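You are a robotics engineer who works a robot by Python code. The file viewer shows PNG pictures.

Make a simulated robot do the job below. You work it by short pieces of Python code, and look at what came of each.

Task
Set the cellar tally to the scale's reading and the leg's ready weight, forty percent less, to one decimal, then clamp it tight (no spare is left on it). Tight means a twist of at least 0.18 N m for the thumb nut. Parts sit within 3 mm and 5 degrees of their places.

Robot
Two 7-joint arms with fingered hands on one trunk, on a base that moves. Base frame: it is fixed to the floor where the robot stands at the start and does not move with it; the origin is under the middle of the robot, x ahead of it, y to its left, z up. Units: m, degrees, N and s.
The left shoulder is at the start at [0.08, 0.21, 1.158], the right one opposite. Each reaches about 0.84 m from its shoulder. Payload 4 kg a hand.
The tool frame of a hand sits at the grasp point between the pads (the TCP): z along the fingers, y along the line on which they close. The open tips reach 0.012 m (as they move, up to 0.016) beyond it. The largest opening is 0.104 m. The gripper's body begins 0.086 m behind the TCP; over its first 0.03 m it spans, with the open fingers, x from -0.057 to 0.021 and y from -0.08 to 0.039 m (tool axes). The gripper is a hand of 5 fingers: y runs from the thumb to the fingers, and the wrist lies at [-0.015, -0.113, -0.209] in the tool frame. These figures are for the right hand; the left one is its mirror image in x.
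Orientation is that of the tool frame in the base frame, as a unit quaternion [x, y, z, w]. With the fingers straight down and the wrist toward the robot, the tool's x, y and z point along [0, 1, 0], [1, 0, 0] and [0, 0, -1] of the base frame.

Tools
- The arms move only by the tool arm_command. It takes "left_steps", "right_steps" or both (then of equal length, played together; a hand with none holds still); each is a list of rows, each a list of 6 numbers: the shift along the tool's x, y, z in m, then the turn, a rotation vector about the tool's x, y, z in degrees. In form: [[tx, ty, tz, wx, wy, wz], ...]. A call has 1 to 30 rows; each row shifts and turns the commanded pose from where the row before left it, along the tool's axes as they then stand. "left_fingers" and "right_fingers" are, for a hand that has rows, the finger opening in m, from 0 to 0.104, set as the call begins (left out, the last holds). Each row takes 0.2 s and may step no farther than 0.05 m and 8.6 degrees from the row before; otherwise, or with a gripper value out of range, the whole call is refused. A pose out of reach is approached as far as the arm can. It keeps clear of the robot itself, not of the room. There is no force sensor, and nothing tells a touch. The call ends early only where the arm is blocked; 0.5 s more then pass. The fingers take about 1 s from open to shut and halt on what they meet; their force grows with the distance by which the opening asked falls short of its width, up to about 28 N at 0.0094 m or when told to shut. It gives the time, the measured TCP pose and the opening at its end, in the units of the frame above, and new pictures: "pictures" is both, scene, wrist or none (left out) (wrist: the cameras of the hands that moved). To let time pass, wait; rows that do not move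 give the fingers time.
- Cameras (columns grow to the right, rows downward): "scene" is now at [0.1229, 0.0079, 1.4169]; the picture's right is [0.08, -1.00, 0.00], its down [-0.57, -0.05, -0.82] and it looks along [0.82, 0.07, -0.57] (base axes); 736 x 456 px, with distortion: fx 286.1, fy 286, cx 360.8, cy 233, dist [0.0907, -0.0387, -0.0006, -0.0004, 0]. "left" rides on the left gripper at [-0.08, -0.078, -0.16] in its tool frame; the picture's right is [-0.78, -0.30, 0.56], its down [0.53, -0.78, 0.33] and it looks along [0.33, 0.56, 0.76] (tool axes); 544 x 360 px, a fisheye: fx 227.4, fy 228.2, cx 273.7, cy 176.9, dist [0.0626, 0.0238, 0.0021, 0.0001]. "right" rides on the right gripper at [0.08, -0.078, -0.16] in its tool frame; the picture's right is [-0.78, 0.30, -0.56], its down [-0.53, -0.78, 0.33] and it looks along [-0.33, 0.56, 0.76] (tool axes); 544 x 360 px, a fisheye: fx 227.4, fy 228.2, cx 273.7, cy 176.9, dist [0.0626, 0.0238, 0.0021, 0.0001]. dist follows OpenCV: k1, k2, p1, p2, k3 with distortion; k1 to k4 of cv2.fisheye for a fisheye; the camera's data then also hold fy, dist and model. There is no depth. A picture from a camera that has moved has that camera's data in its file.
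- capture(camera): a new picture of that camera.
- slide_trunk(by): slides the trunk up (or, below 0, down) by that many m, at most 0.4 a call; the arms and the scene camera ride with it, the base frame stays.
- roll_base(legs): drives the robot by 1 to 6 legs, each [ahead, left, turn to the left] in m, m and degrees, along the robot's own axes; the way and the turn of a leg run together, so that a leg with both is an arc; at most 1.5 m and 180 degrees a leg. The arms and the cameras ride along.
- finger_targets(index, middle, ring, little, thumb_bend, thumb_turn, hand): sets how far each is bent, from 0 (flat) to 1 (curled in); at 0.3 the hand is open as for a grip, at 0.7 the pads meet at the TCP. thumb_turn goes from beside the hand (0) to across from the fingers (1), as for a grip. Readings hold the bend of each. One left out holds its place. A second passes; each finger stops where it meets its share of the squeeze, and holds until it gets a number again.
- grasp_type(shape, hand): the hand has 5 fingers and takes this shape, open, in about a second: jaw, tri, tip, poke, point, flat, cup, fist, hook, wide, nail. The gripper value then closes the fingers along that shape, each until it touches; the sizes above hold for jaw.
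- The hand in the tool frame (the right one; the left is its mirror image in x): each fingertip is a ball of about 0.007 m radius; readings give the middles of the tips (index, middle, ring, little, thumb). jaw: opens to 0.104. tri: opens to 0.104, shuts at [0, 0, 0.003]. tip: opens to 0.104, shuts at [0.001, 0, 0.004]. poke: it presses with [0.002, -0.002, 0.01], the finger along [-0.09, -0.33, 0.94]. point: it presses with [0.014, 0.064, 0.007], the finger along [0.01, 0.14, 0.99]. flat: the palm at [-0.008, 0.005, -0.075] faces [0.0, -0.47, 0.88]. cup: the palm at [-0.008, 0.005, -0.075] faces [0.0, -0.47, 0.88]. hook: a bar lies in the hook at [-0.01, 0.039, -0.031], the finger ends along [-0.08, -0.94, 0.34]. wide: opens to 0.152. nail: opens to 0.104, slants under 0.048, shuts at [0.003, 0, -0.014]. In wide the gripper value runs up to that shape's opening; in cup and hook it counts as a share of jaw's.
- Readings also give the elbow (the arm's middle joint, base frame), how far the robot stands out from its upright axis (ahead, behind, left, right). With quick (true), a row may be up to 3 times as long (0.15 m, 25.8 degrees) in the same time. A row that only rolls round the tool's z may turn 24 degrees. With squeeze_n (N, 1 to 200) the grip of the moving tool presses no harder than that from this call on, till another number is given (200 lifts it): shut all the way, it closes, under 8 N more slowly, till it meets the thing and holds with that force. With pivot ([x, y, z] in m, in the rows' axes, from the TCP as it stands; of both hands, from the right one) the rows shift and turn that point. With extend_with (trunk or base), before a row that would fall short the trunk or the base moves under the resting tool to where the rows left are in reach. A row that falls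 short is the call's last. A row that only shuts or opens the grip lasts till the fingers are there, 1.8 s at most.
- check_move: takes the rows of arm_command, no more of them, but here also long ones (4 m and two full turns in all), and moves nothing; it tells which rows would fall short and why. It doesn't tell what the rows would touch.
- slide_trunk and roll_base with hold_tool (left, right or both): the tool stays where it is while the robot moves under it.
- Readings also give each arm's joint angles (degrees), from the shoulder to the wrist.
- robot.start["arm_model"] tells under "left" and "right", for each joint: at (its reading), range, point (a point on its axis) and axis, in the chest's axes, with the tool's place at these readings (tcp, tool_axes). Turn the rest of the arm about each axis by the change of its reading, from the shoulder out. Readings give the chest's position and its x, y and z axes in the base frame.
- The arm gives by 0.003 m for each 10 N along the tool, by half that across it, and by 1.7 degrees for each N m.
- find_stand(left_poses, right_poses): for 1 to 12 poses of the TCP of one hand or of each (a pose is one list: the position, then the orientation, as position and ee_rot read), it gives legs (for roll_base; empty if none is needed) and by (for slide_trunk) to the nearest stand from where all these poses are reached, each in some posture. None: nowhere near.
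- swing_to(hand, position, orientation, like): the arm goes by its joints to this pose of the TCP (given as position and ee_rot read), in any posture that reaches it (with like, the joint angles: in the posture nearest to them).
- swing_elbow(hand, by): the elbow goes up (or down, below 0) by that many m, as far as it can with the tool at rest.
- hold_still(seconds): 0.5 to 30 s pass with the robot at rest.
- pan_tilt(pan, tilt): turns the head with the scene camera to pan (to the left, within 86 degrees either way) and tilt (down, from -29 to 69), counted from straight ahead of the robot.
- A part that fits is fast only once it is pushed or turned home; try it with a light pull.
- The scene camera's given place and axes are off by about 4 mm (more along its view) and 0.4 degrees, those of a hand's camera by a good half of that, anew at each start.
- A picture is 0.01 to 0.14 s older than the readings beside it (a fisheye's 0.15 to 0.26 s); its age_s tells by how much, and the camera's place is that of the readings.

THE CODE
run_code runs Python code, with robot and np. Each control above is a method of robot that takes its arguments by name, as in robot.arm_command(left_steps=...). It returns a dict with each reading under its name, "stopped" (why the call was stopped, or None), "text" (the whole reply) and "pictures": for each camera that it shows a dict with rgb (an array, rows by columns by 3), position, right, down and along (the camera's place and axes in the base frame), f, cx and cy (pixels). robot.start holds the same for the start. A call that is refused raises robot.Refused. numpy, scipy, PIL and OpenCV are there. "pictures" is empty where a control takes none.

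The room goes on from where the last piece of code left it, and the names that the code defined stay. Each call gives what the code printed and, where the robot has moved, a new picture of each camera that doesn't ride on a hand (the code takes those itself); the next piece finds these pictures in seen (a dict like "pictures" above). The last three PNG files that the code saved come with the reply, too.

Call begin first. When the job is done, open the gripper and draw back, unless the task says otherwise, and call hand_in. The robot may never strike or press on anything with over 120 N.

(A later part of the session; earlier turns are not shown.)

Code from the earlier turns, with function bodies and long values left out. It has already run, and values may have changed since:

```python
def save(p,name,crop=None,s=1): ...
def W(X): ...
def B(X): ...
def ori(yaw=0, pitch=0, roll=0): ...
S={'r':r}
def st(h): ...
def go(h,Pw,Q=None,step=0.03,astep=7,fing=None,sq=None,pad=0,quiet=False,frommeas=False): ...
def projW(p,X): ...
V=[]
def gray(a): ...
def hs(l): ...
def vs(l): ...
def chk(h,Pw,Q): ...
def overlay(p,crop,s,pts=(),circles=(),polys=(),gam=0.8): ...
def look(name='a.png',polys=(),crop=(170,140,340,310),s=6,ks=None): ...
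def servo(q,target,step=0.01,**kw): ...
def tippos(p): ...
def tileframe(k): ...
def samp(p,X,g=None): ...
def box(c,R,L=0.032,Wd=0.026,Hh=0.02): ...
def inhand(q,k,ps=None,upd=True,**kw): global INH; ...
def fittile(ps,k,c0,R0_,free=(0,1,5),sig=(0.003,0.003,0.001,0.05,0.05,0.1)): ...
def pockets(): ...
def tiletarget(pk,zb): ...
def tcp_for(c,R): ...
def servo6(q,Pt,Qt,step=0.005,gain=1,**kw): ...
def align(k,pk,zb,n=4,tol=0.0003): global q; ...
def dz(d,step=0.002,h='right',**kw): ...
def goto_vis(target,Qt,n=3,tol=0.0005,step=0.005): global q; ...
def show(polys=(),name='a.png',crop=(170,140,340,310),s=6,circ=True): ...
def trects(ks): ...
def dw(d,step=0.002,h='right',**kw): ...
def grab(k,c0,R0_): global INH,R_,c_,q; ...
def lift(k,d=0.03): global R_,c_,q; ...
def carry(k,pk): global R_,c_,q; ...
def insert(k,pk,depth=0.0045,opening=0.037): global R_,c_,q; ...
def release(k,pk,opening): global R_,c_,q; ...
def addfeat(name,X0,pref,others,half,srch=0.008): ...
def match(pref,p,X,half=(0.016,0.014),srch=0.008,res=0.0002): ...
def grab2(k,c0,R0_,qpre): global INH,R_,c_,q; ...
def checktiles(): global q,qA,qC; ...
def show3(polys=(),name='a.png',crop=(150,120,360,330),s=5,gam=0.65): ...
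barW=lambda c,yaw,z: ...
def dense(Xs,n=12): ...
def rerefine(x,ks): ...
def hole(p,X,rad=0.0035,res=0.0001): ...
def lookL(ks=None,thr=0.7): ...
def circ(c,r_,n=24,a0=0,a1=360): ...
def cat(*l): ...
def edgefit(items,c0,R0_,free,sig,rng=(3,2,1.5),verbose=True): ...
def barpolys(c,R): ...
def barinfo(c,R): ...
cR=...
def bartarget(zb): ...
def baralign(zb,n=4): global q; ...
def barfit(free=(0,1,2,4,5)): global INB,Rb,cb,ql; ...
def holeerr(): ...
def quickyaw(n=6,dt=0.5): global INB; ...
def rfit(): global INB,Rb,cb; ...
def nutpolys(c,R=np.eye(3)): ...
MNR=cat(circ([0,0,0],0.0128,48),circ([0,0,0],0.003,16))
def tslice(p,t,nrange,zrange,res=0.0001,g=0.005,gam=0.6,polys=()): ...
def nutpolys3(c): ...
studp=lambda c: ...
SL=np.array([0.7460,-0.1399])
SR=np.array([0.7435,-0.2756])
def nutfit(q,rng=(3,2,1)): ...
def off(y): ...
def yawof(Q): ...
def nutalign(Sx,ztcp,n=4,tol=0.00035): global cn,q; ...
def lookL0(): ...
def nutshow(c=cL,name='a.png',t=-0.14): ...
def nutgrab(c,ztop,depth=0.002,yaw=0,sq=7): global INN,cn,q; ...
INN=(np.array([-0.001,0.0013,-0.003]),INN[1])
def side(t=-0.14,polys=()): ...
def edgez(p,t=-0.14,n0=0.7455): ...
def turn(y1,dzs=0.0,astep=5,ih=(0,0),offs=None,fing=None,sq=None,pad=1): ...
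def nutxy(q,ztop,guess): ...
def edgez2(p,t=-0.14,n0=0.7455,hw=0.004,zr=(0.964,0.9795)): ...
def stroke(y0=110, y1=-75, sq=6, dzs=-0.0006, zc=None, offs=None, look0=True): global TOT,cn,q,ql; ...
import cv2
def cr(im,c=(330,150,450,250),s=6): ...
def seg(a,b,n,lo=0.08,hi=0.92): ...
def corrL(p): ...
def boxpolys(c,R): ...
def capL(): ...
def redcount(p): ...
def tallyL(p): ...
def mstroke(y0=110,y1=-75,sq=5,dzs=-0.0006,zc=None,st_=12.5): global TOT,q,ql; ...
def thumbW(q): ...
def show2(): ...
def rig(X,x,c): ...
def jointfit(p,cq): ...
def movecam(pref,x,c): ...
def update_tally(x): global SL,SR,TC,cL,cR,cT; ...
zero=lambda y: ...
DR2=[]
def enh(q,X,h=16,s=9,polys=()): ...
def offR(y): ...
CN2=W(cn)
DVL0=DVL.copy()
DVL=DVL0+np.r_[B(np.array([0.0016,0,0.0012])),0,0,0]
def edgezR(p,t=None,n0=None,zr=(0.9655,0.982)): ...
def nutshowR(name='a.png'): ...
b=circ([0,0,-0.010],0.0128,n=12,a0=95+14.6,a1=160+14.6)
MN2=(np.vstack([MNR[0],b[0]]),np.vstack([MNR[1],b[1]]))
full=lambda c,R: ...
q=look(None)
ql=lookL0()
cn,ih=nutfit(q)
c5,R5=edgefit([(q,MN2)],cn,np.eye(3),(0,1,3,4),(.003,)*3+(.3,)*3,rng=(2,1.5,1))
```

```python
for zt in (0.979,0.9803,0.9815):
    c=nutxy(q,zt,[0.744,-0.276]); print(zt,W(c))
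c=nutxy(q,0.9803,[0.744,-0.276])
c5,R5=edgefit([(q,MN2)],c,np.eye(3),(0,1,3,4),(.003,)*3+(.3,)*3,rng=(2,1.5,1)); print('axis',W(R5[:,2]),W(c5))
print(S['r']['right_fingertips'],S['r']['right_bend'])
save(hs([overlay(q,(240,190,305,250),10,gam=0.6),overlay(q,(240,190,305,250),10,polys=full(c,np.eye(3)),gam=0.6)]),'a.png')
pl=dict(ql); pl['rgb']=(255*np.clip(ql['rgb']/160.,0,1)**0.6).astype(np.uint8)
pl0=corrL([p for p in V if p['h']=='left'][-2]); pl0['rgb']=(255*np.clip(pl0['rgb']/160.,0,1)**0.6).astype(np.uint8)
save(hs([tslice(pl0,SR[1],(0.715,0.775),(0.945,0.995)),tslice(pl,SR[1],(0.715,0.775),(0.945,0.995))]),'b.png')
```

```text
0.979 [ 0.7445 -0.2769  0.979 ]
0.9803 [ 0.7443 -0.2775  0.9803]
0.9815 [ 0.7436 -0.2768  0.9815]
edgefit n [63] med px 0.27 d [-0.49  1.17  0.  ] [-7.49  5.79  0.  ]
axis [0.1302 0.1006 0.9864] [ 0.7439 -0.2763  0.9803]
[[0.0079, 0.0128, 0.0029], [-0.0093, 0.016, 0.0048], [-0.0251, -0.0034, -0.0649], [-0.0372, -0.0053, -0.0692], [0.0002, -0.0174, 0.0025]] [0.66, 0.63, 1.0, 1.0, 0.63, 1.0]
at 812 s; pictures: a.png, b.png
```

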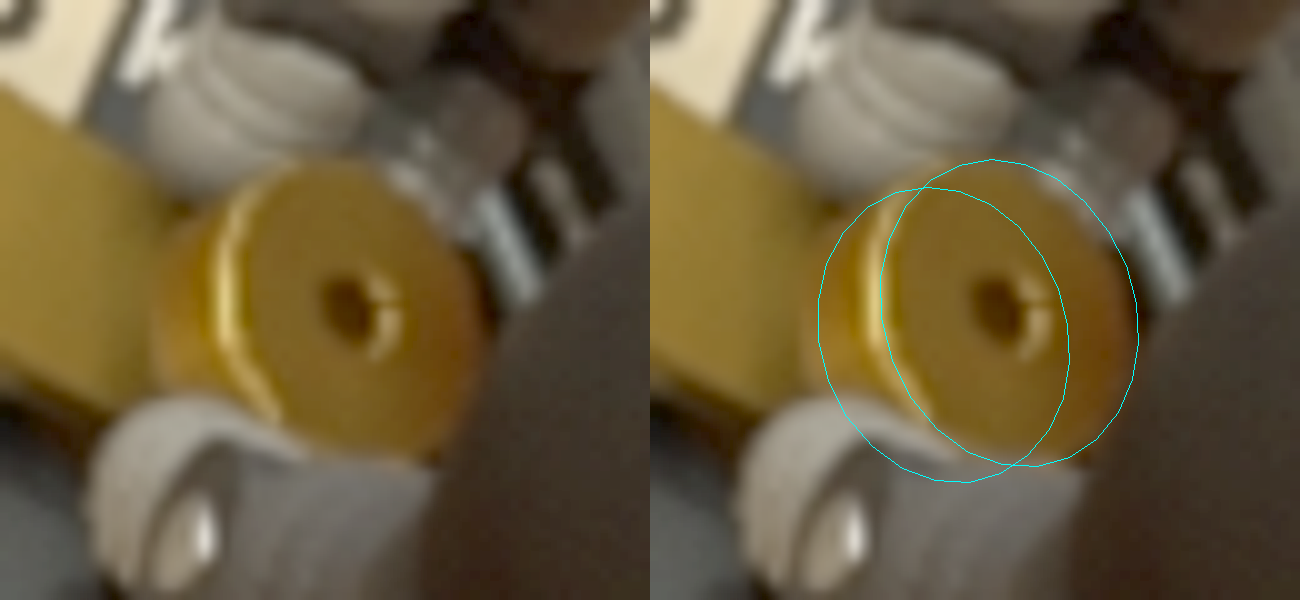

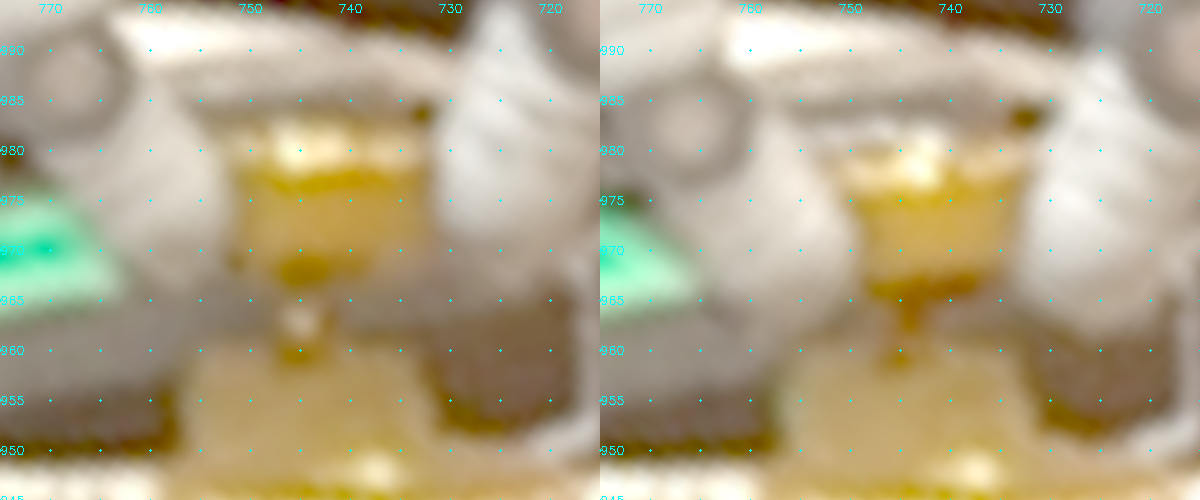

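```python
dz(0.006,step=0.002)
dw([0.0015,0.037,0],step=0.012)
q=look(None); P,Q=tippos(q); c=nutxy(q,P[2]+0.0038,W(P)[:2]+[0,-0.003]); print(W(c))
dw([0.7452-W(c)[0]+0.0008,0,0.9700-P[2]],step=0.003)
go('right',None,fing=0.036,pad=2,quiet=True)
q=look(None); cn=nutxy(q,0.973,[0.745,-0.239]); CN2=W(cn); print(CN2)
ql=lookL0(); print(edgezR(ql,CN2[1],CN2[0]))
save(hs([overlay(q,(200,160,310,270),6,polys=nutpolys3(cn)[:1],gam=0.65),tslice(ql,CN2[1],(0.712,0.777),(0.935,1.0),polys=nutpolys3(cn))]),'a.png')
def enh2(q,X,h=10,s=16,polys=()):
    uv=projW(q,X)[0].round().astype(int); c=(uv[0]-h,uv[1]-h,uv[0]+h,uv[1]+h)
    p=dict(q); g=gray(q['rgb']).astype(float); sg=g[c[1]+3:c[3]-3,c[0]+3:c[2]-3]; g=np.clip((g-sg.min())/(sg.max()-sg.min()),0,1)*255
    p['rgb']=np.dstack([g]*3).astype(np.uint8)
    return overlay(p,c,s,polys=polys,gam=0.8)
sel=[0,1,2,3]
sel2=[4,9,10,11]
sp=[B(np.r_[SR,0.9665])+circ([0,0,0],0.0005,n=8)[0],B(np.r_[SR,0.960])+circ([0,0,0],0.0036)[0]]
save(vs([hs([enh2(DR2[i][3],np.r_[SR,0.963],polys=sp) for i in s_]) for s_ in (sel,sel2)]),'b.png')
```

```text
refine ['NOW', 'READY', 'kg2', 'drain', '2', '0', '4', '6', '7', 'P1t', 'P2t', 'P4t'] dv [-0.05  0.61  0.  ] [-0.02  0.03 -0.02] rms 0.08
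vis TCP [ 0.7456 -0.236   0.9818] [-0.17 -0.1   0.02] cmd [ 0.7456 -0.238   0.9794] gap 0.0182 tips [0.0079 0.0128 0.0029] [-0.0021 -0.0185  0.0032]
[ 0.7458 -0.241   0.9856]
refine ['NOW', 'READY', 'kg1', 'drain', '2', '0', '4', '6', '7', 'P1t', 'P2t', 'P4t'] dv [1.63 0.02 0.14] [-0.01 -0.01  0.04] rms 0.07
vis TCP [ 0.7459 -0.236   0.9708] [-0.17 -0.04 -0.01] cmd [ 0.7458 -0.238   0.9676] gap 0.0366 tips [0.0086 0.0249 0.0037] [-0.0007 -0.0257  0.003 ]
[ 0.7451 -0.2399  0.973 ]
0.9702
at 819 s; pictures: scene, a.png, b.png
```

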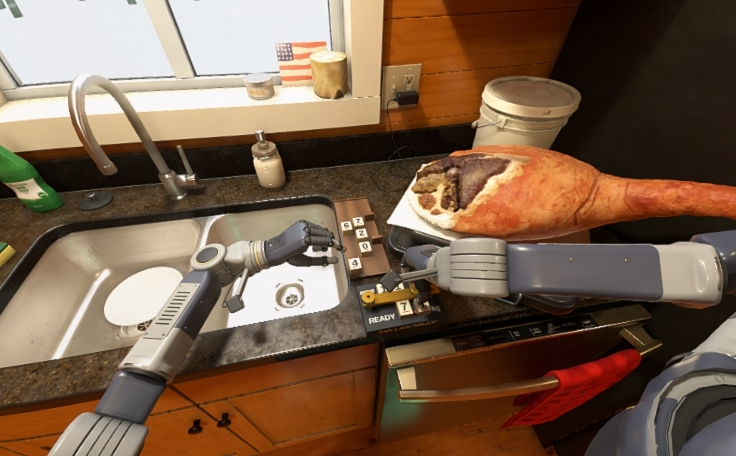

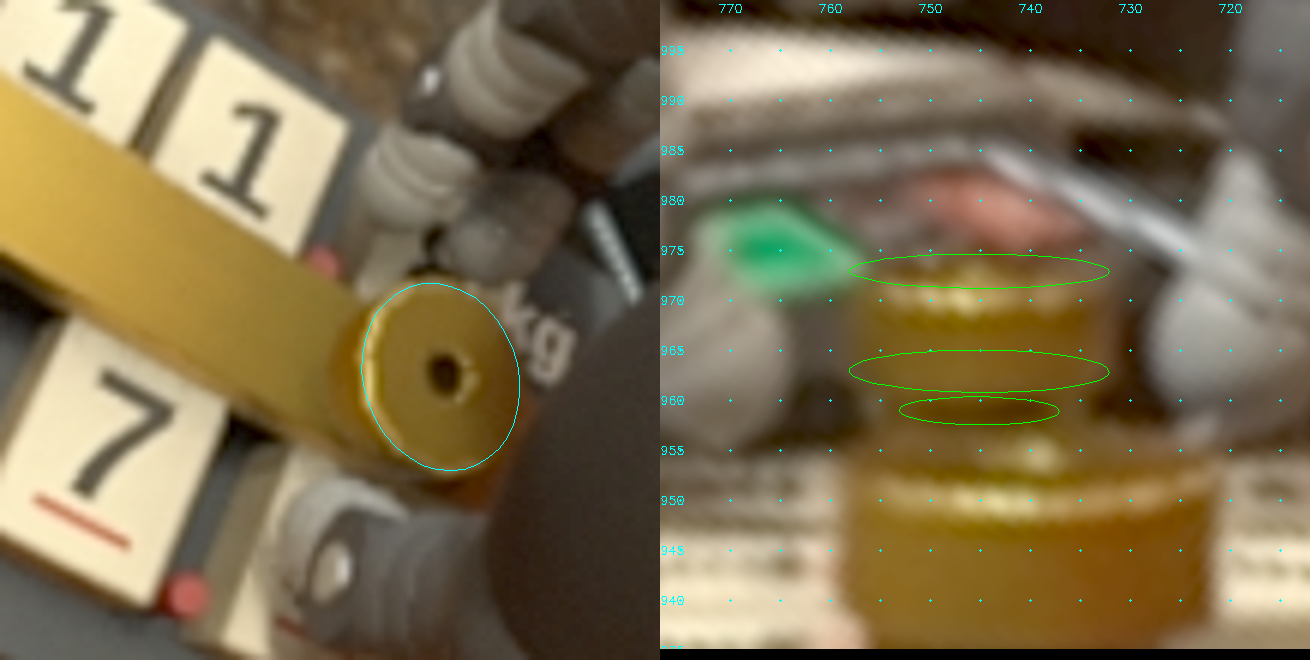

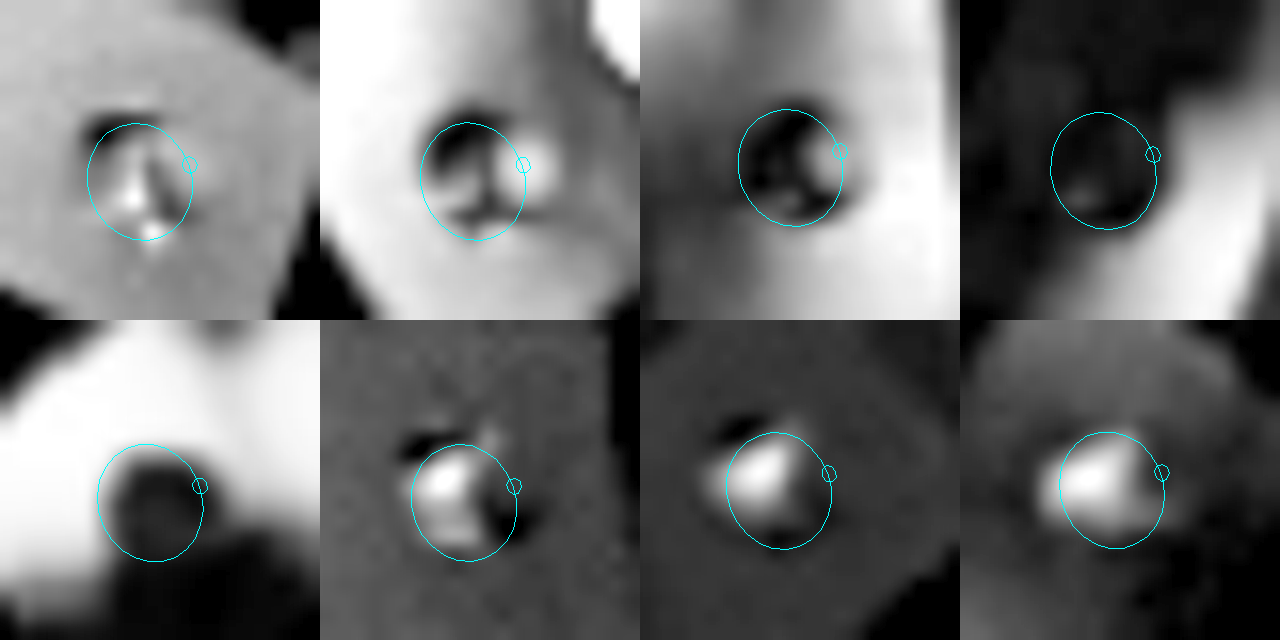

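```python
goto_vis(np.r_[CN2[0]+0.0002,CN2[1]-0.0007,0.9712],ori(0),tol=0.0004,n=4)
cn=nutxy(q,0.973,CN2[:2]); P,Q=tippos(q); print('before',W(cn),Q.T@(cn-P))
go('right',None,fing=0.0165,sq=12,pad=3,quiet=True)
def rep(z=None):
    global q,cn,INN
    q=look(None); P,Q=tippos(q)
    if z is not None: cn=nutxy(q,z,W(P)[:2]); INN=(Q.T@(cn-P),)
    else: cn,_=nutfit(q)
    print('   nut',W(cn),'ih',(Q.T@(cn-P)*1000).round(1),np.array(S['r']['right_fingertips'])[[0,1,4]].ravel())
rep(0.973)
dz(0.003,step=0.0015); rep()
for i in range(3):
    S['r']=robot.hold_still(seconds=1.5); rep()
ql=lookL0(); print(edgezR(ql,W(cn)[1],W(cn)[0]))
save(hs([overlay(q,(200,160,310,270),6,polys=nutpolys3(cn)[:1],gam=0.65),tslice(ql,W(cn)[1],(0.712,0.777),(0.935,1.0),polys=nutpolys3(cn))]),'a.png')
```

```text
refine ['NOW', 'READY', 'drain', '2', '0', '4', '6', '7', 'P1t', 'P2t', 'P4t'] dv [-0.3  -0.14  1.12] [0.01 0.03 0.02] rms 0.06
vis TCP [ 0.7453 -0.2402  0.9704] [ 0.33 -0.01 -0.01] cmd [ 0.7453 -0.2426  0.968 ] gap 0.0366 tips [0.0086 0.0249 0.0037] [-0.0007 -0.0257  0.003 ]
refine ['NOW', 'READY', 'drain', '2', '0', '4', '6', '7', 'P1t', 'P2t', 'P4t'] dv [ 0.86 -0.59 -0.01] [-0.02  0.06  0.03] rms 0.05
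vis TCP [ 0.7453 -0.2405  0.9719] [-0.16  0.05  0.08] cmd [ 0.7453 -0.243   0.9688] gap 0.0366 tips [0.0086 0.0249 0.0037] [-0.0007 -0.0257  0.003 ]
before [ 0.745  -0.2408  0.973 ] [-0.0003 -0.0003 -0.0011]
refine ['NOW', 'READY', 'kg2', 'drain', '2', '0', '4', '6', '7', 'P1t', 'P2t', 'P4t'] dv [ 0.78 -0.57  0.03] [-0.01  0.06  0.02] rms 0.07
vis TCP [ 0.7453 -0.2405  0.9717] [-0.18  0.05  0.09] cmd [ 0.7453 -0.243   0.9688] gap 0.0213 tips [0.0082 0.0164 0.0032] [ 0.     -0.018   0.0033]
   nut [ 0.7466 -0.241   0.973 ] ih [-0.4  1.4 -1.3] [ 0.0082  0.0164  0.0032 -0.0093  0.0175  0.0035  0.     -0.018   0.0033]
refine ['NOW', 'READY', 'kg2', 'drain', '2', '0', '4', '6', '7', 'P1t', 'P2t', 'P4t'] dv [-0.31 -0.59  0.5 ] [ 0.01  0.02 -0.05] rms 0.08
vis TCP [ 0.7451 -0.2412  0.9748] [-0.17  0.03  0.04] cmd [ 0.7453 -0.243   0.9718] gap 0.0199 tips [0.0079 0.0154 0.0036] [ 0.0001 -0.0172  0.0033]
   nut [ 0.7466 -0.2419  0.976 ] ih [-0.7  1.5 -1.3] [ 0.0079  0.0154  0.0036 -0.0093  0.0175  0.0035  0.0001 -0.0172  0.0033]
refine ['NOW', 'READY', 'kg2', 'drain', '2', '0', '4', '6', '7', 'P1t', 'P2t', 'P4t'] dv [-0.35 -0.56  0.5 ] [ 0.02  0.02 -0.05] rms 0.08
vis TCP [ 0.7451 -0.2411  0.9747] [-0.17  0.04  0.04] cmd [ 0.7453 -0.243   0.9718] gap 0.0199 tips [0.0079 0.0154 0.0036] [ 0.0001 -0.0172  0.0033]
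   nut [ 0.7465 -0.2416  0.976 ] ih [-0.5  1.4 -1.3] [ 0.0079  0.0154  0.0036 -0.0093  0.0175  0.0035  0.0001 -0.0172  0.0033]
refine ['NOW', 'READY', 'kg2', 'drain', '2', '0', '4', '6', '7', 'P1t', 'P2t', 'P4t'] dv [-0.35 -0.57  0.49] [ 0.02  0.02 -0.05] rms 0.08
vis TCP [ 0.7451 -0.2411  0.9747] [-0.17  0.03  0.04] cmd [ 0.7453 -0.243   0.9718] gap 0.0196 tips [0.0079 0.0154 0.0036] [ 0.0001 -0.0175  0.0023]
   nut [ 0.7465 -0.2414  0.976 ] ih [-0.2  1.4 -1.3] [ 0.0079  0.0154  0.0036 -0.0093  0.0175  0.0035  0.0001 -0.0175  0.0023]
refine ['NOW', 'READY', 'kg2', 'drain', '2', '0', '4', '6', '7', 'P1t', 'P2t', 'P4t'] dv [-0.35 -0.55  0.5 ] [ 0.02  0.02 -0.04] rms 0.08
vis TCP [ 0.7451 -0.2411  0.9747] [-0.16  0.03  0.04] cmd [ 0.7453 -0.243   0.9718] gap 0.0183 tips [0.0089 0.0142 0.0039] [-0.0001 -0.0167  0.0034]
   nut [ 0.7464 -0.2411  0.976 ] ih [ 0.   1.3 -1.3] [ 0.0089  0.0142  0.0039 -0.0093  0.0175  0.0035 -0.0001 -0.0167  0.0034]
0.9734
at 831 s; pictures: scene, a.png
```

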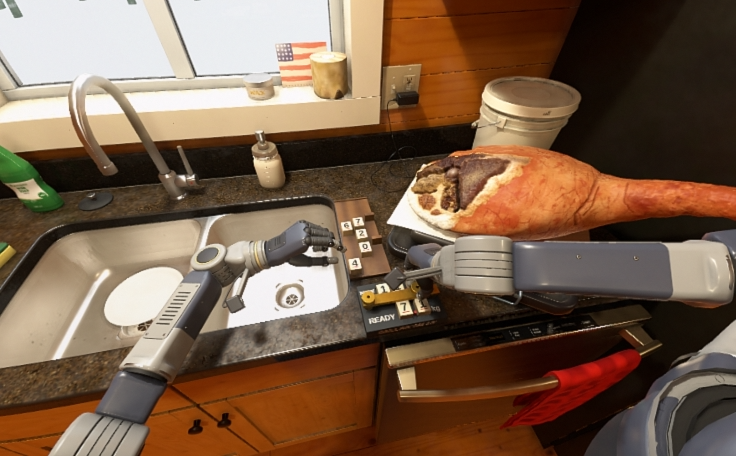

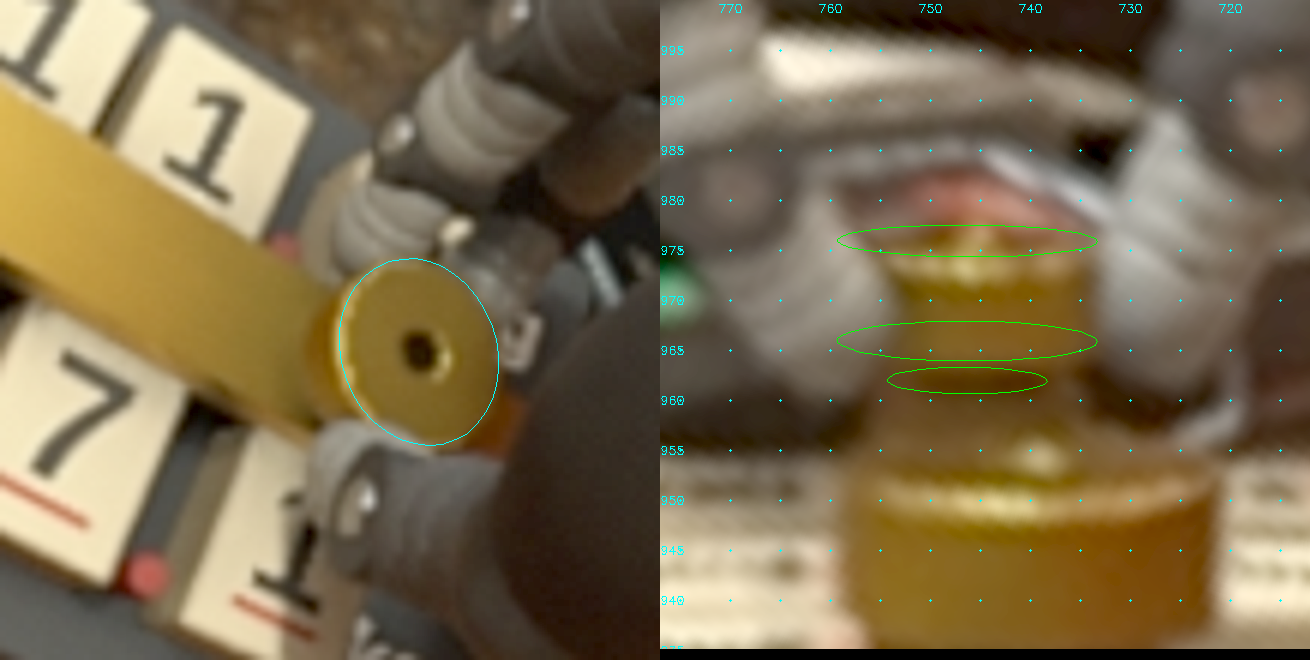

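```python
SRt=np.array([0.7441,-0.2752])
dz(0.0075,step=0.004)
dw([SRt[0]-W(cn)[0],SRt[1]-W(cn)[1],0],step=0.01)
nutalign(SRt,0.9795,n=3)
ql=lookL0(); print('edge',edgezR(ql,zr=(0.97,0.988)),'top',cn[2])
im0=hs([overlay(q,(220,170,310,260),6,polys=nutpolys3(cn)[:1],gam=0.65),tslice(ql,SR[1],(0.712,0.777),(0.941,0.995),polys=nutpolys3(cn)+studp(cR))])
for i in range(2):
    dz(-0.0012,step=0.0006); rep(); ql=lookL0(); print('edge',edgezR(ql,zr=(0.97,0.988)),'top',cn[2])
im1=hs([overlay(q,(220,170,310,260),6,polys=nutpolys3(cn)[:1],gam=0.65),tslice(ql,SR[1],(0.712,0.777),(0.941,0.995),polys=nutpolys3(cn)+studp(cR))])
save(vs([im0,im1]),'a.png')
```

```text
refine ['READY', 'kg2', 'drain', '2', '0', '4', '6', '7', 'P1t', 'P2t', 'P3t', 'P4t', 'P5t'] dv [0.28 0.28 0.47] [ 0.04 -0.   -0.05] rms 0.08
vis TCP [ 0.743  -0.2753  0.9823] [-0.15  0.03  0.04] cmd [ 0.7431 -0.2771  0.9793] gap 0.0192 tips [0.0089 0.0142 0.0039] [ 0.0005 -0.0182  0.003 ]
nut err [ 0.44  0.74 -2.81] ih [-0.7  0.7 -1.3]
refine ['READY', 'kg2', 'drain', '2', '0', '4', '6', '7', 'P1t', 'P2t', 'P3t', 'P4t', 'P5t'] dv [ 0.76 -0.32 -0.29] [-0.03  0.01  0.01] rms 0.08
vis TCP [ 0.7432 -0.2746  0.9795] [-0.16  0.07  0.07] cmd [ 0.7435 -0.2764  0.9764] gap 0.0192 tips [0.0089 0.0142 0.0039] [ 0.0005 -0.0182  0.003 ]
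nut err [ 0.19  0.06 -0.01] ih [-0.6  0.7 -1.3]
edge 0.9783 top 0.9807833880039539
refine ['NOW', 'READY', 'kg2', 'drain', '2', '0', '4', '6', '7', 'P1t', 'P2t', 'P3t', 'P4t', 'P5t'] dv [ 0.99 -1.55 -0.32] [-0.02  0.02 -0.06] rms 0.08
vis TCP [ 0.7435 -0.2748  0.9782] [-0.16  0.05  0.08] cmd [ 0.7435 -0.2764  0.9752] gap 0.0192 tips [0.0089 0.0142 0.0039] [ 0.0005 -0.0182  0.003 ]
   nut [ 0.7441 -0.2754  0.9795] ih [-0.6  0.6 -1.3] [ 0.0089  0.0142  0.0039 -0.0093  0.0175  0.0035  0.0005 -0.0182  0.003 ]
edge 0.9772 top 0.9795101980782599
refine ['READY', 'kg2', 'drain', '2', '0', '4', '6', '7', 'P1t', 'P2t', 'P3t', 'P4t', 'P5t'] dv [ 0.09 -0.62 -0.82] [0.01 0.03 0.  ] rms 0.1
vis TCP [ 0.7436 -0.2748  0.9766] [-0.14  0.04  0.03] cmd [ 0.7435 -0.2764  0.974 ] gap 0.0182 tips [0.0093 0.0153 0.0043] [ 0.0005 -0.0182  0.003 ]
   nut [ 0.7442 -0.2762  0.9779] ih [-1.5  0.6 -1.3] [ 0.0093  0.0153  0.0043 -0.0081  0.0186  0.0044  0.0005 -0.0182  0.003 ]
edge 0.9749 top 0.9779155039134669
at 840 s; pictures: scene, a.png
```

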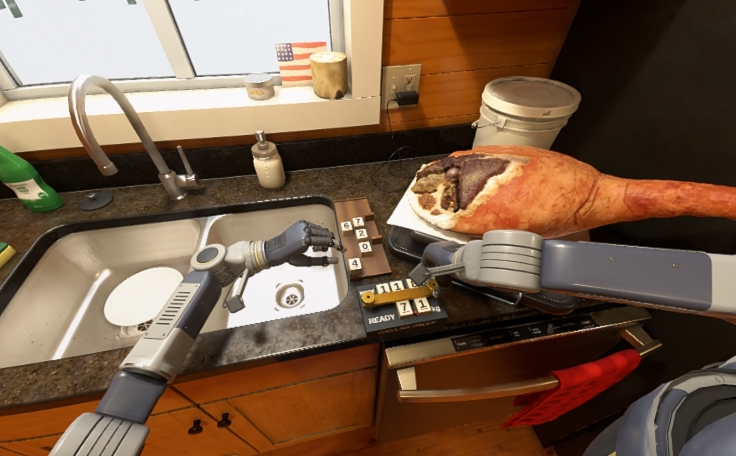

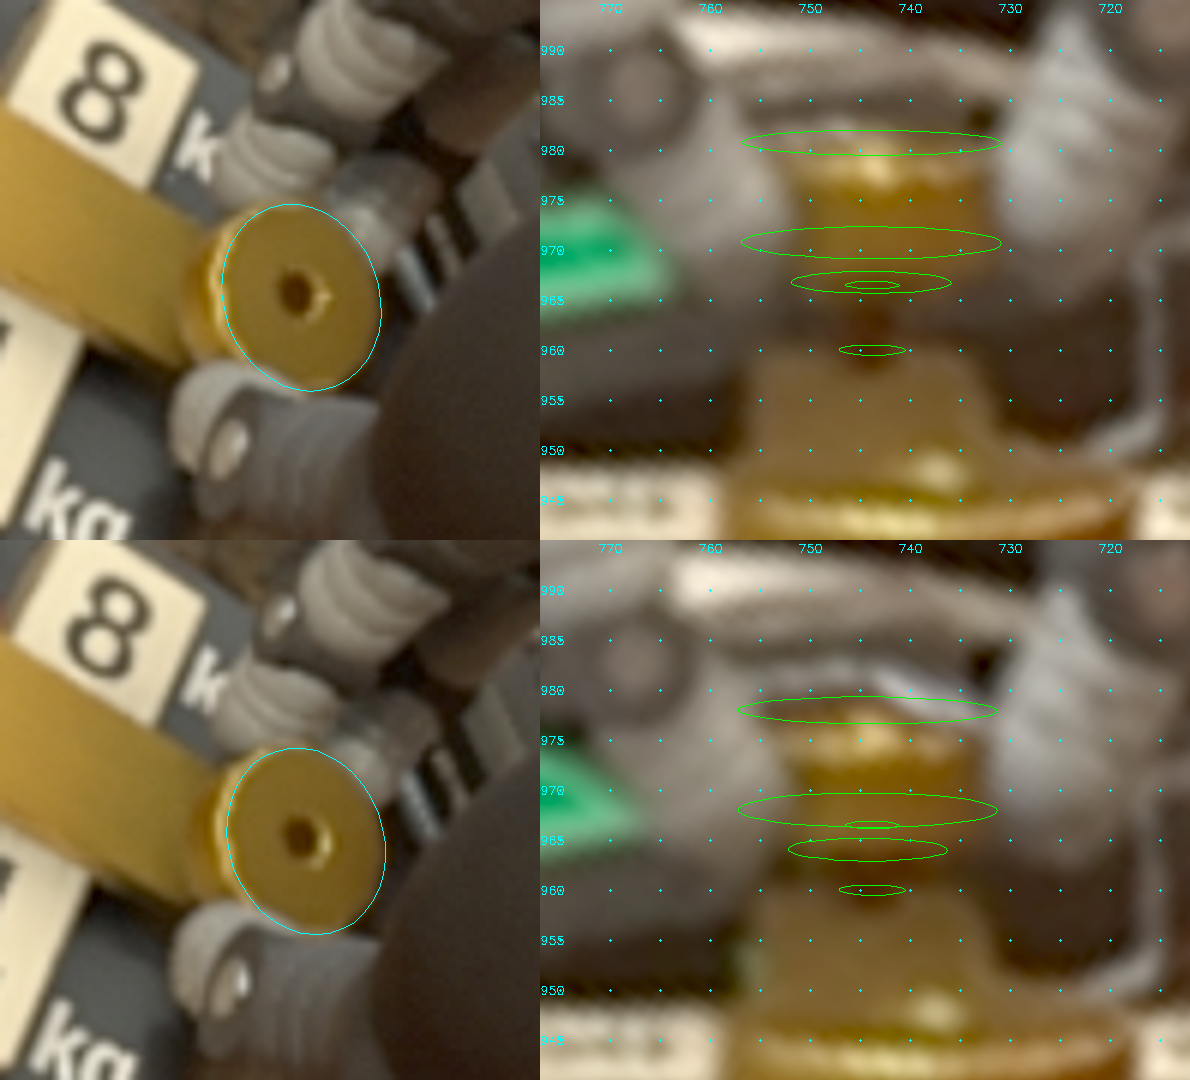

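```python
dw([0.0002,-0.0003,-0.0006],step=0.0006)
rep(); ql=lookL0(); print('edge',edgezR(ql))
ih=(-0.0006,0.0005)
for y in (-25,-50,-78):
    turn(y,dzs=-0.0002,astep=5,ih=ih,offs=offR)
    rep(0.9779); ql=lookL0(); print('edge',edgezR(ql))
nutshowR()
```

```text
refine ['READY', 'kg2', 'drain', '2', '0', '4', '6', '7', 'P1t', 'P2t', 'P3t', 'P4t', 'P5t'] dv [ 0.32 -0.59  0.56] [ 0.04  0.01 -0.1 ] rms 0.1
vis TCP [ 0.7438 -0.2749  0.9759] [-0.12  0.02  0.04] cmd [ 0.7437 -0.2767  0.9734] gap 0.0196 tips [0.0093 0.0153 0.0043] [ 0.0005 -0.0182  0.003 ]
   nut [ 0.7444 -0.2765  0.9772] ih [-1.6  0.6 -1.3] [ 0.0093  0.0153  0.0043 -0.0081  0.0186  0.0044  0.0005 -0.0182  0.003 ]
edge 0.9748
refine ['NOW', 'READY', 'kg1', 'drain', '2', '0', '4', '6', '7', 'P1t', 'P2t', 'P3t', 'P4t', 'P5t'] dv [-0.04 -0.87 -0.48] [0.02 0.01 0.02] rms 0.08
vis TCP [ 0.744  -0.2748  0.9759] [-25.12   0.19   0.25] cmd [ 0.7444 -0.2767  0.9732] gap 0.0199 tips [0.0093 0.0153 0.0043] [ 0.0005 -0.0182  0.003 ]
   nut [ 0.7437 -0.2762  0.9779] ih [-1.4  0.3 -2. ] [ 0.0093  0.0153  0.0043 -0.0081  0.0186  0.0044  0.0005 -0.0182  0.003 ]
edge 0.9748
refine ['NOW', 'READY', 'kg1', '2', '0', '4', '6', '7', 'P1t', 'P2t', 'P3t', 'P4t', 'P5t'] dv [-0.31 -0.37 -0.11] [ 0.02 -0.01  0.1 ] rms 0.08
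vis TCP [ 0.744  -0.2747  0.9758] [-49.99  -0.04  -0.38] cmd [ 0.7452 -0.2769  0.973 ] gap 0.0199 tips [0.0093 0.0153 0.0043] [ 0.     -0.0166  0.0027]
   nut [ 0.7435 -0.2759  0.9779] ih [-1.2  0.6 -2.1] [ 0.0093  0.0153  0.0043 -0.0076  0.018   0.0043  0.     -0.0166  0.0027]
edge 0.9748
refine ['NOW', 'kg1', 'P1t', 'P2t', 'P3t', 'P4t'] dv [-0.31 -0.29 -0.2 ] [0.01 0.02 0.1 ] rms 0.1
vis TCP [ 0.7444 -0.2746  0.9758] [-78.28  -0.18  -0.12] cmd [ 0.7457 -0.2775  0.9728] gap 0.0192 tips [0.0089 0.015  0.0043] [ 0.     -0.0166  0.0027]
   nut [ 0.7441 -0.2754  0.9779] ih [-0.5  0.7 -2.1] [ 0.0089  0.015   0.0043 -0.0089  0.0183  0.0033  0.     -0.0166  0.0027]
edge 0.9772
at 850 s; pictures: scene, a.png
```

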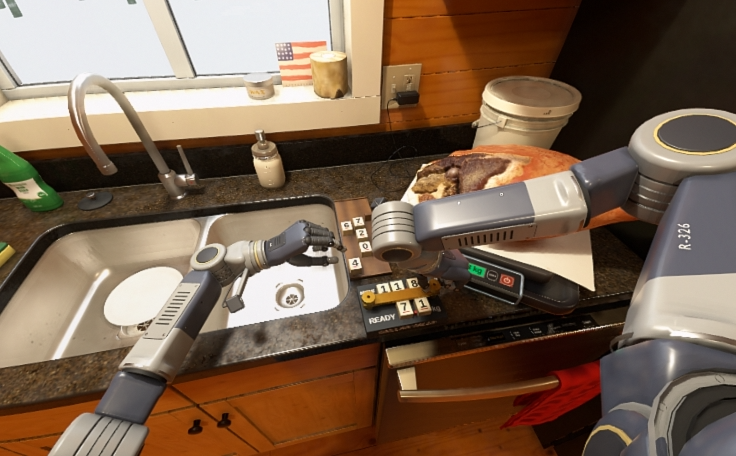

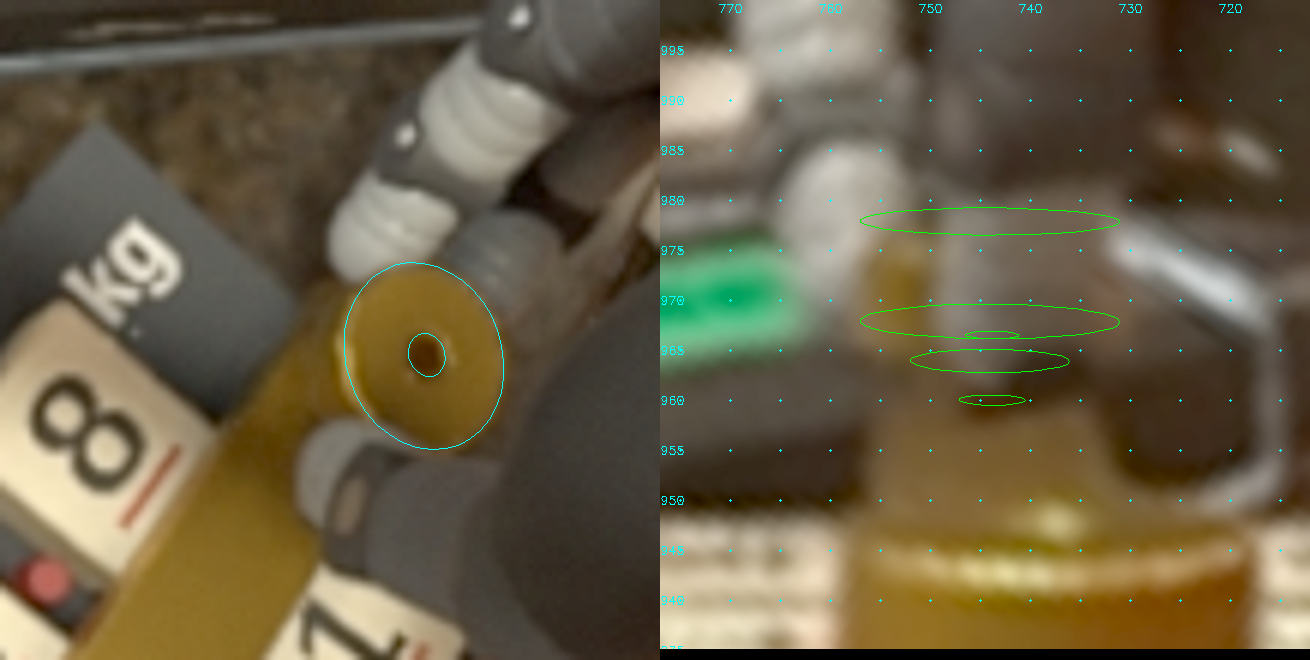

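```python
go('right',None,fing=0.038,pad=2,quiet=True)
q=look(None); P,Q=tippos(q)
dw([0.7440-W(P)[0],-0.2753-W(P)[1],0])
turn(0,astep=7,offs=offR)
rep(0.9775); ql=lookL0(); print('edge',edgezR(ql))
c5,R5=edgefit([(q,MN2)],cn,np.eye(3),(0,1,3,4),(.003,)*3+(.3,)*3,rng=(2,1.5,1)); print('axis',W(R5[:,2]),W(c5))
nutshowR()
```

```text
refine ['NOW', 'kg1', 'P1t', 'P2t', 'P3t', 'P4t'] dv [-0.4  -0.29 -0.2 ] [0.01 0.02 0.09] rms 0.1
vis TCP [ 0.7438 -0.2744  0.9761] [-78.29  -0.16  -0.12] cmd [ 0.7457 -0.2775  0.9728] gap 0.0376 tips [0.009  0.0262 0.0044] [-0.0008 -0.0273  0.0028]
refine ['NOW', 'READY', 'kg2', 'drain', '2', '0', '4', '6', '7', 'P1t', 'P2t', 'P3t', 'P4t', 'P5t'] dv [ 0.15  0.73 -0.14] [0.01 0.02 0.06] rms 0.09
vis TCP [ 0.7442 -0.2757  0.9763] [-0.2  -0.06  0.15] cmd [ 0.7449 -0.2775  0.9728] gap 0.0376 tips [0.009  0.0262 0.0044] [-0.0008 -0.0273  0.0028]
   nut [ 0.7437 -0.2762  0.9775] ih [-0.5 -0.6 -1.2] [ 0.009   0.0262  0.0044 -0.0087  0.026   0.0044 -0.0008 -0.0273  0.0028]
edge 0.9746
edgefit n [64] med px 0.25 d [0.06 0.93 0.  ] [-5.73 -6.11  0.  ]
axis [-0.0778  0.1232  0.9893] [ 0.7437 -0.2753  0.9775]
at 856 s; pictures: scene, a.png
```

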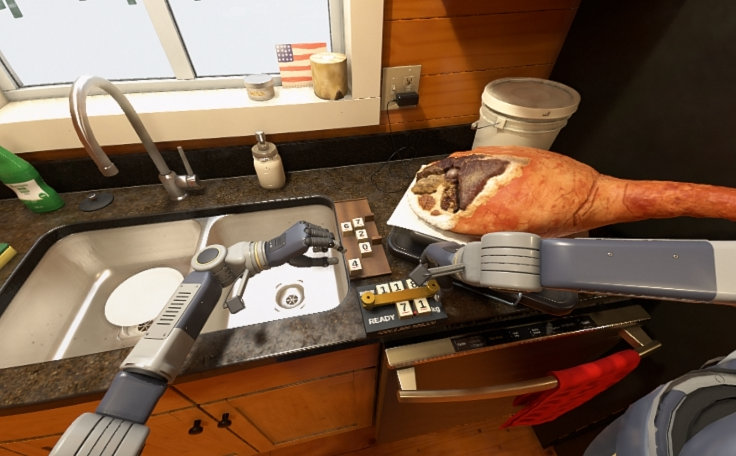

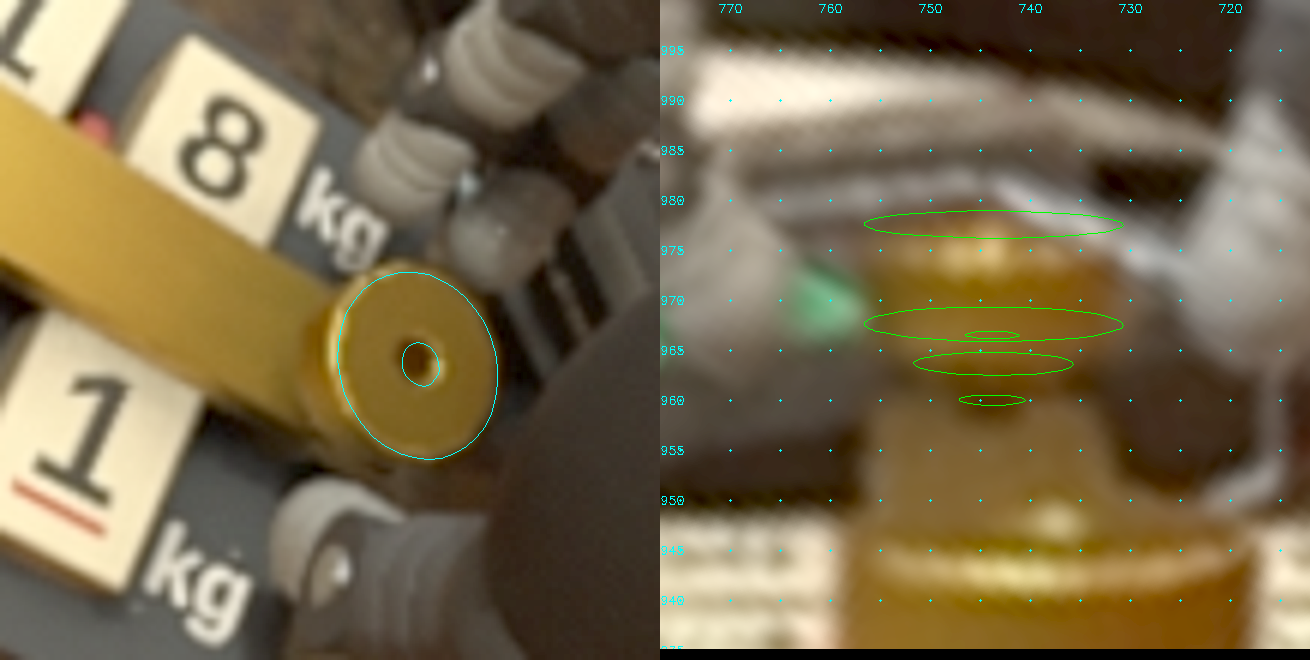

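```python
def mktrack(p,X,hw=(22,16)):
    uv=projW(p,X)[0].round().astype(int)
    def nm(im):
        g=np.log(gray(im).astype(np.float32)+15); return g-cv2.GaussianBlur(g,(0,0),4)
    T_=nm(p['rgb'])[uv[1]-hw[1]:uv[1]+hw[1],uv[0]-hw[0]:uv[0]+hw[0]]
    def tr(p2,s=25):
        I=nm(p2['rgb'])[uv[1]-hw[1]-s:uv[1]+hw[1]+s,uv[0]-hw[0]-s:uv[0]+hw[0]+s]
        m=cv2.matchTemplate(I,T_,cv2.TM_CCOEFF_NORMED); _,mx,_,(u,v)=cv2.minMaxLoc(m); du=dv=0
        if 0<u<2*s and 0<v<2*s:
            du=0.5*(m[v,u-1]-m[v,u+1])/(m[v,u-1]-2*m[v,u]+m[v,u+1]); dv=0.5*(m[v-1,u]-m[v+1,u])/(m[v-1,u]-2*m[v,u]+m[v+1,u])
        return float(u+du-s),float(v+dv-s),float(mx)
    return tr
trk=mktrack(ql,np.r_[SL[0],SL[1]+0.008,0.948])
LOGR=[(78,0.9746)]; TOTR=78
def mstrokeR(y0=110,y1=-75,sq=6,dzs=-0.0006,ztcp=None,st_=12.5,ctr=(0.7442,-0.2753),lim=4):
    global TOTR,q,ql
    P,Q=tippos(q); dw([ctr[0]-W(P)[0],ctr[1]-W(P)[1],0]); 
    if not turn(y0,dzs=ztcp-P[2],astep=8,offs=offR): return False
    go('right',None,fing=0.0,sq=sq,pad=1,quiet=True); g0=S['r']['right_finger_gap']
    n=int(np.ceil((y0-y1)/st_)); out=[]; ok=True
    for y in np.linspace(y0,y1,n+1)[1:]:
        if not turn(y,dzs=dzs/n,astep=7,pad=0,offs=offR): ok=False; break
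        ql=capL(); m=trk(ql); out.append(m)
        if np.hypot(m[0],m[1])>lim or m[2]<0.45: print('ALARM at',y); ok=False; break
    TOTR+=y0-y
    print(' '.join('%.1f/%.1f/%.1f'%m for m in out)); print('gap',g0,S['r']['right_finger_gap'])
    go('right',None,fing=0.038,pad=1,quiet=True)
    if not ok: return False
    turn(0,astep=8,offs=offR); q=look(None); ql=lookL0(); LOGR.append((float(TOTR),float(edgezR(ql,zr=(0.9655,0.978))))); print(LOGR[-1],np.round(trk(ql),2))
    return True
for i in range(2):
    ok=mstrokeR(ztcp=0.9760-0.0005*i,st_=23.5)
    if not ok: break
cn=nutxy(q,LOGR[-1][1]+0.0027,SR); print(W(cn)); nutshowR()
```

```text
0.7/0.1/0.9 -1.8/-0.2/0.9 0.1/0.1/1.0 0.1/0.0/1.0 -0.2/-0.2/1.0 -2.5/-1.1/0.9 0.4/0.4/0.9 0.7/-0.2/0.9
gap 0.0189 0.0194
refine ['NOW', 'READY', 'kg2', 'drain', '2', '0', '4', '6', '7', 'P1t', 'P2t', 'P3t', 'P4t', 'P5t'] dv [ 1.06  0.16 -0.33] [-0.04  0.05  0.01] rms 0.09
vis TCP [ 0.7454 -0.2756  0.977 ] [-0.31 -0.07  0.25] cmd [ 0.7449 -0.2771  0.972 ] gap 0.0384 tips [0.0087 0.0244 0.0038] [ 0.0007 -0.027   0.0028]
(263.0, 0.9756) [0.01 0.02 0.99]
-1.0/-0.2/1.0 -0.0/0.0/1.0 -0.2/-0.2/1.0 -0.3/-0.3/0.9 -0.3/-0.3/0.9 1.7/1.1/0.9 -1.0/-1.1/1.0 0.3/-0.0/0.9
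gap 0.018 0.0176
refine ['READY', 'kg2', 'drain', '2', '0', '4', '6', '7', 'P1t', 'P2t', 'P3t', 'P4t', 'P5t'] dv [ 2.52 -0.17 -0.88] [-0.05  0.05  0.05] rms 0.46
vis TCP [ 0.745  -0.2753  0.9743] [-0.16  0.03  0.12] cmd [ 0.7437 -0.2768  0.9699] gap 0.0388 tips [0.0082 0.0262 0.0045] [-0.0006 -0.0266  0.003 ]
(448.0, 0.9734) [-0.22 -0.2   0.95]
[ 0.7439 -0.2765  0.9761]
at 897 s; pictures: scene, a.png
```

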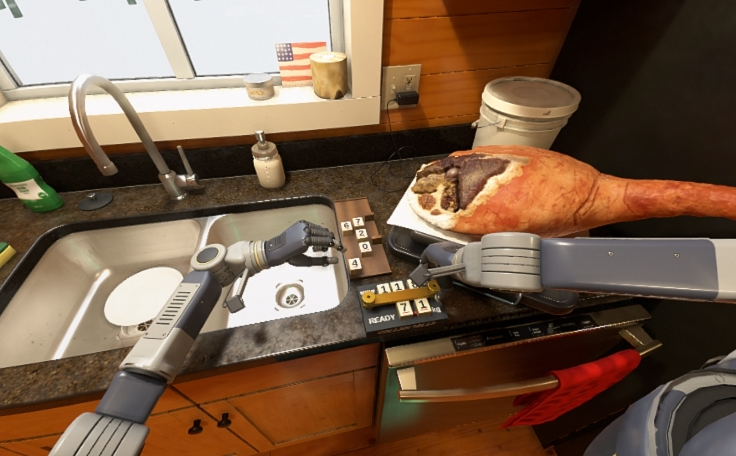

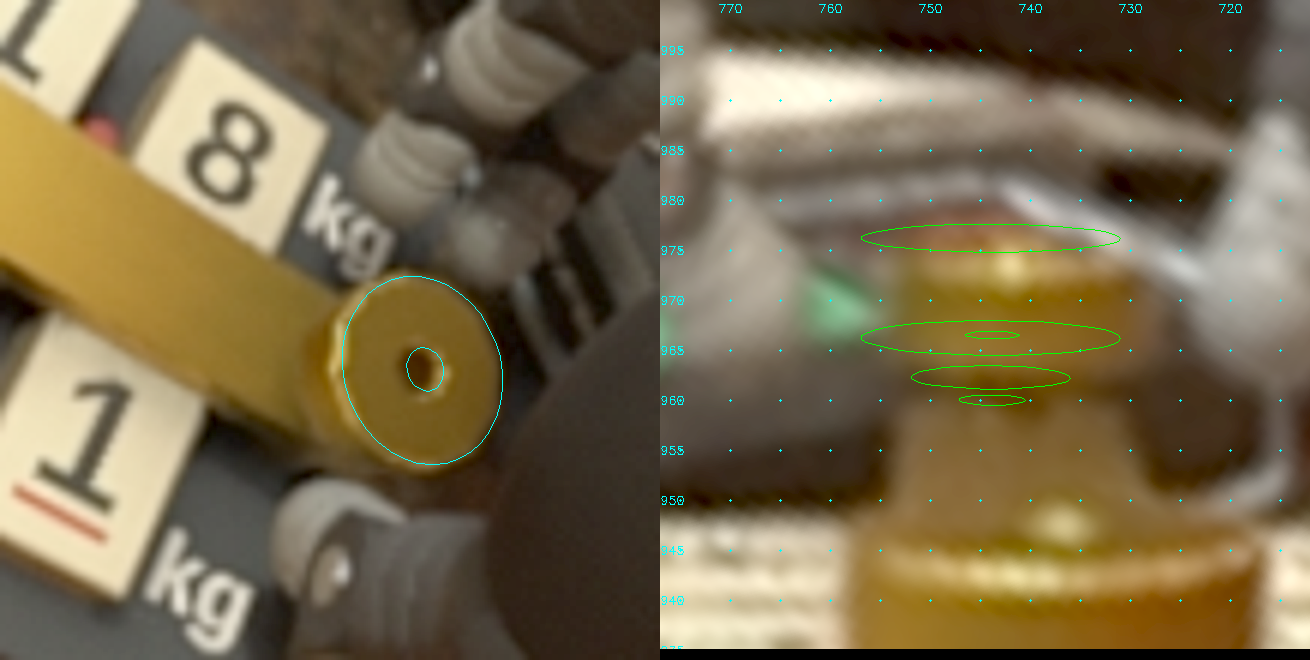

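```python
qx=q
x=jointfit(V[-2],q)
go('left',[0.835,0.02,1.06],ori(-90,-45),step=0.02,astep=5,quiet=True)
r=robot.grasp_type(shape='flat',hand='left'); S['r']=r
print(r['left_fingertips'],r['left_bend']); st('left')
for pit in (-30,-20,-10):
    print(pit); chk('left',[0.79,-0.03,0.96],ori(-90,pit))
ql=lookL0(); save(cv2.resize(ql['rgb'],None,fx=2,fy=2,interpolation=cv2.INTER_CUBIC),'b.png')
```

```text
['READY', 'kg2', 'drain', '2', '0', '4', '6', '7', 'P1t', 'P2t', 'P3t', 'P4t', 'P5t'] rms 0.08 dv [ 0.68 -0.33 -0.27] [-0.   -0.02 -0.04] tally [-1.31 -0.37] -1.02 board [-0.02  0.01] -0.09
[[-0.0097, 0.0908, -0.0189], [0.0113, 0.098, -0.0117], [0.0318, 0.0881, -0.0155], [0.0571, 0.066, -0.0279], [-0.0454, 0.0544, -0.0456]] [0.05, 0.06, 0.08, 0.16, 0.34, 0.14]
left t 900.1 W [0.8357 0.02   1.0588] yaw/.. [-89.7  -0.1 -45.1] gap 0.0959 J [39.9, 53.6, -54.4, 70.6, 121.5, -79.9, -74.1] stopped None
-30
every row is in reach
left fingertips at the last pose, as now bent (base frame): [[0.781, 0.101, 1.022], [0.804, 0.097, 1.019], [0.821, 0.112, 1.018], [0.839, 0.143, 1.017], [0.735, 0.136, 1.026]]
-20
every row is in reach
left fingertips at the last pose, as now bent (base frame): [[0.783, 0.092, 1.009], [0.806, 0.088, 1.004], [0.824, 0.103, 1.005], [0.841, 0.134, 1.009], [0.738, 0.125, 1.021]]
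-10
every row is in reach
left fingertips at the last pose, as now bent (base frame): [[0.785, 0.085, 0.994], [0.808, 0.082, 0.989], [0.825, 0.097, 0.991], [0.843, 0.127, 0.999], [0.741, 0.116, 1.014]]
at 901 s; pictures: scene, b.png
```

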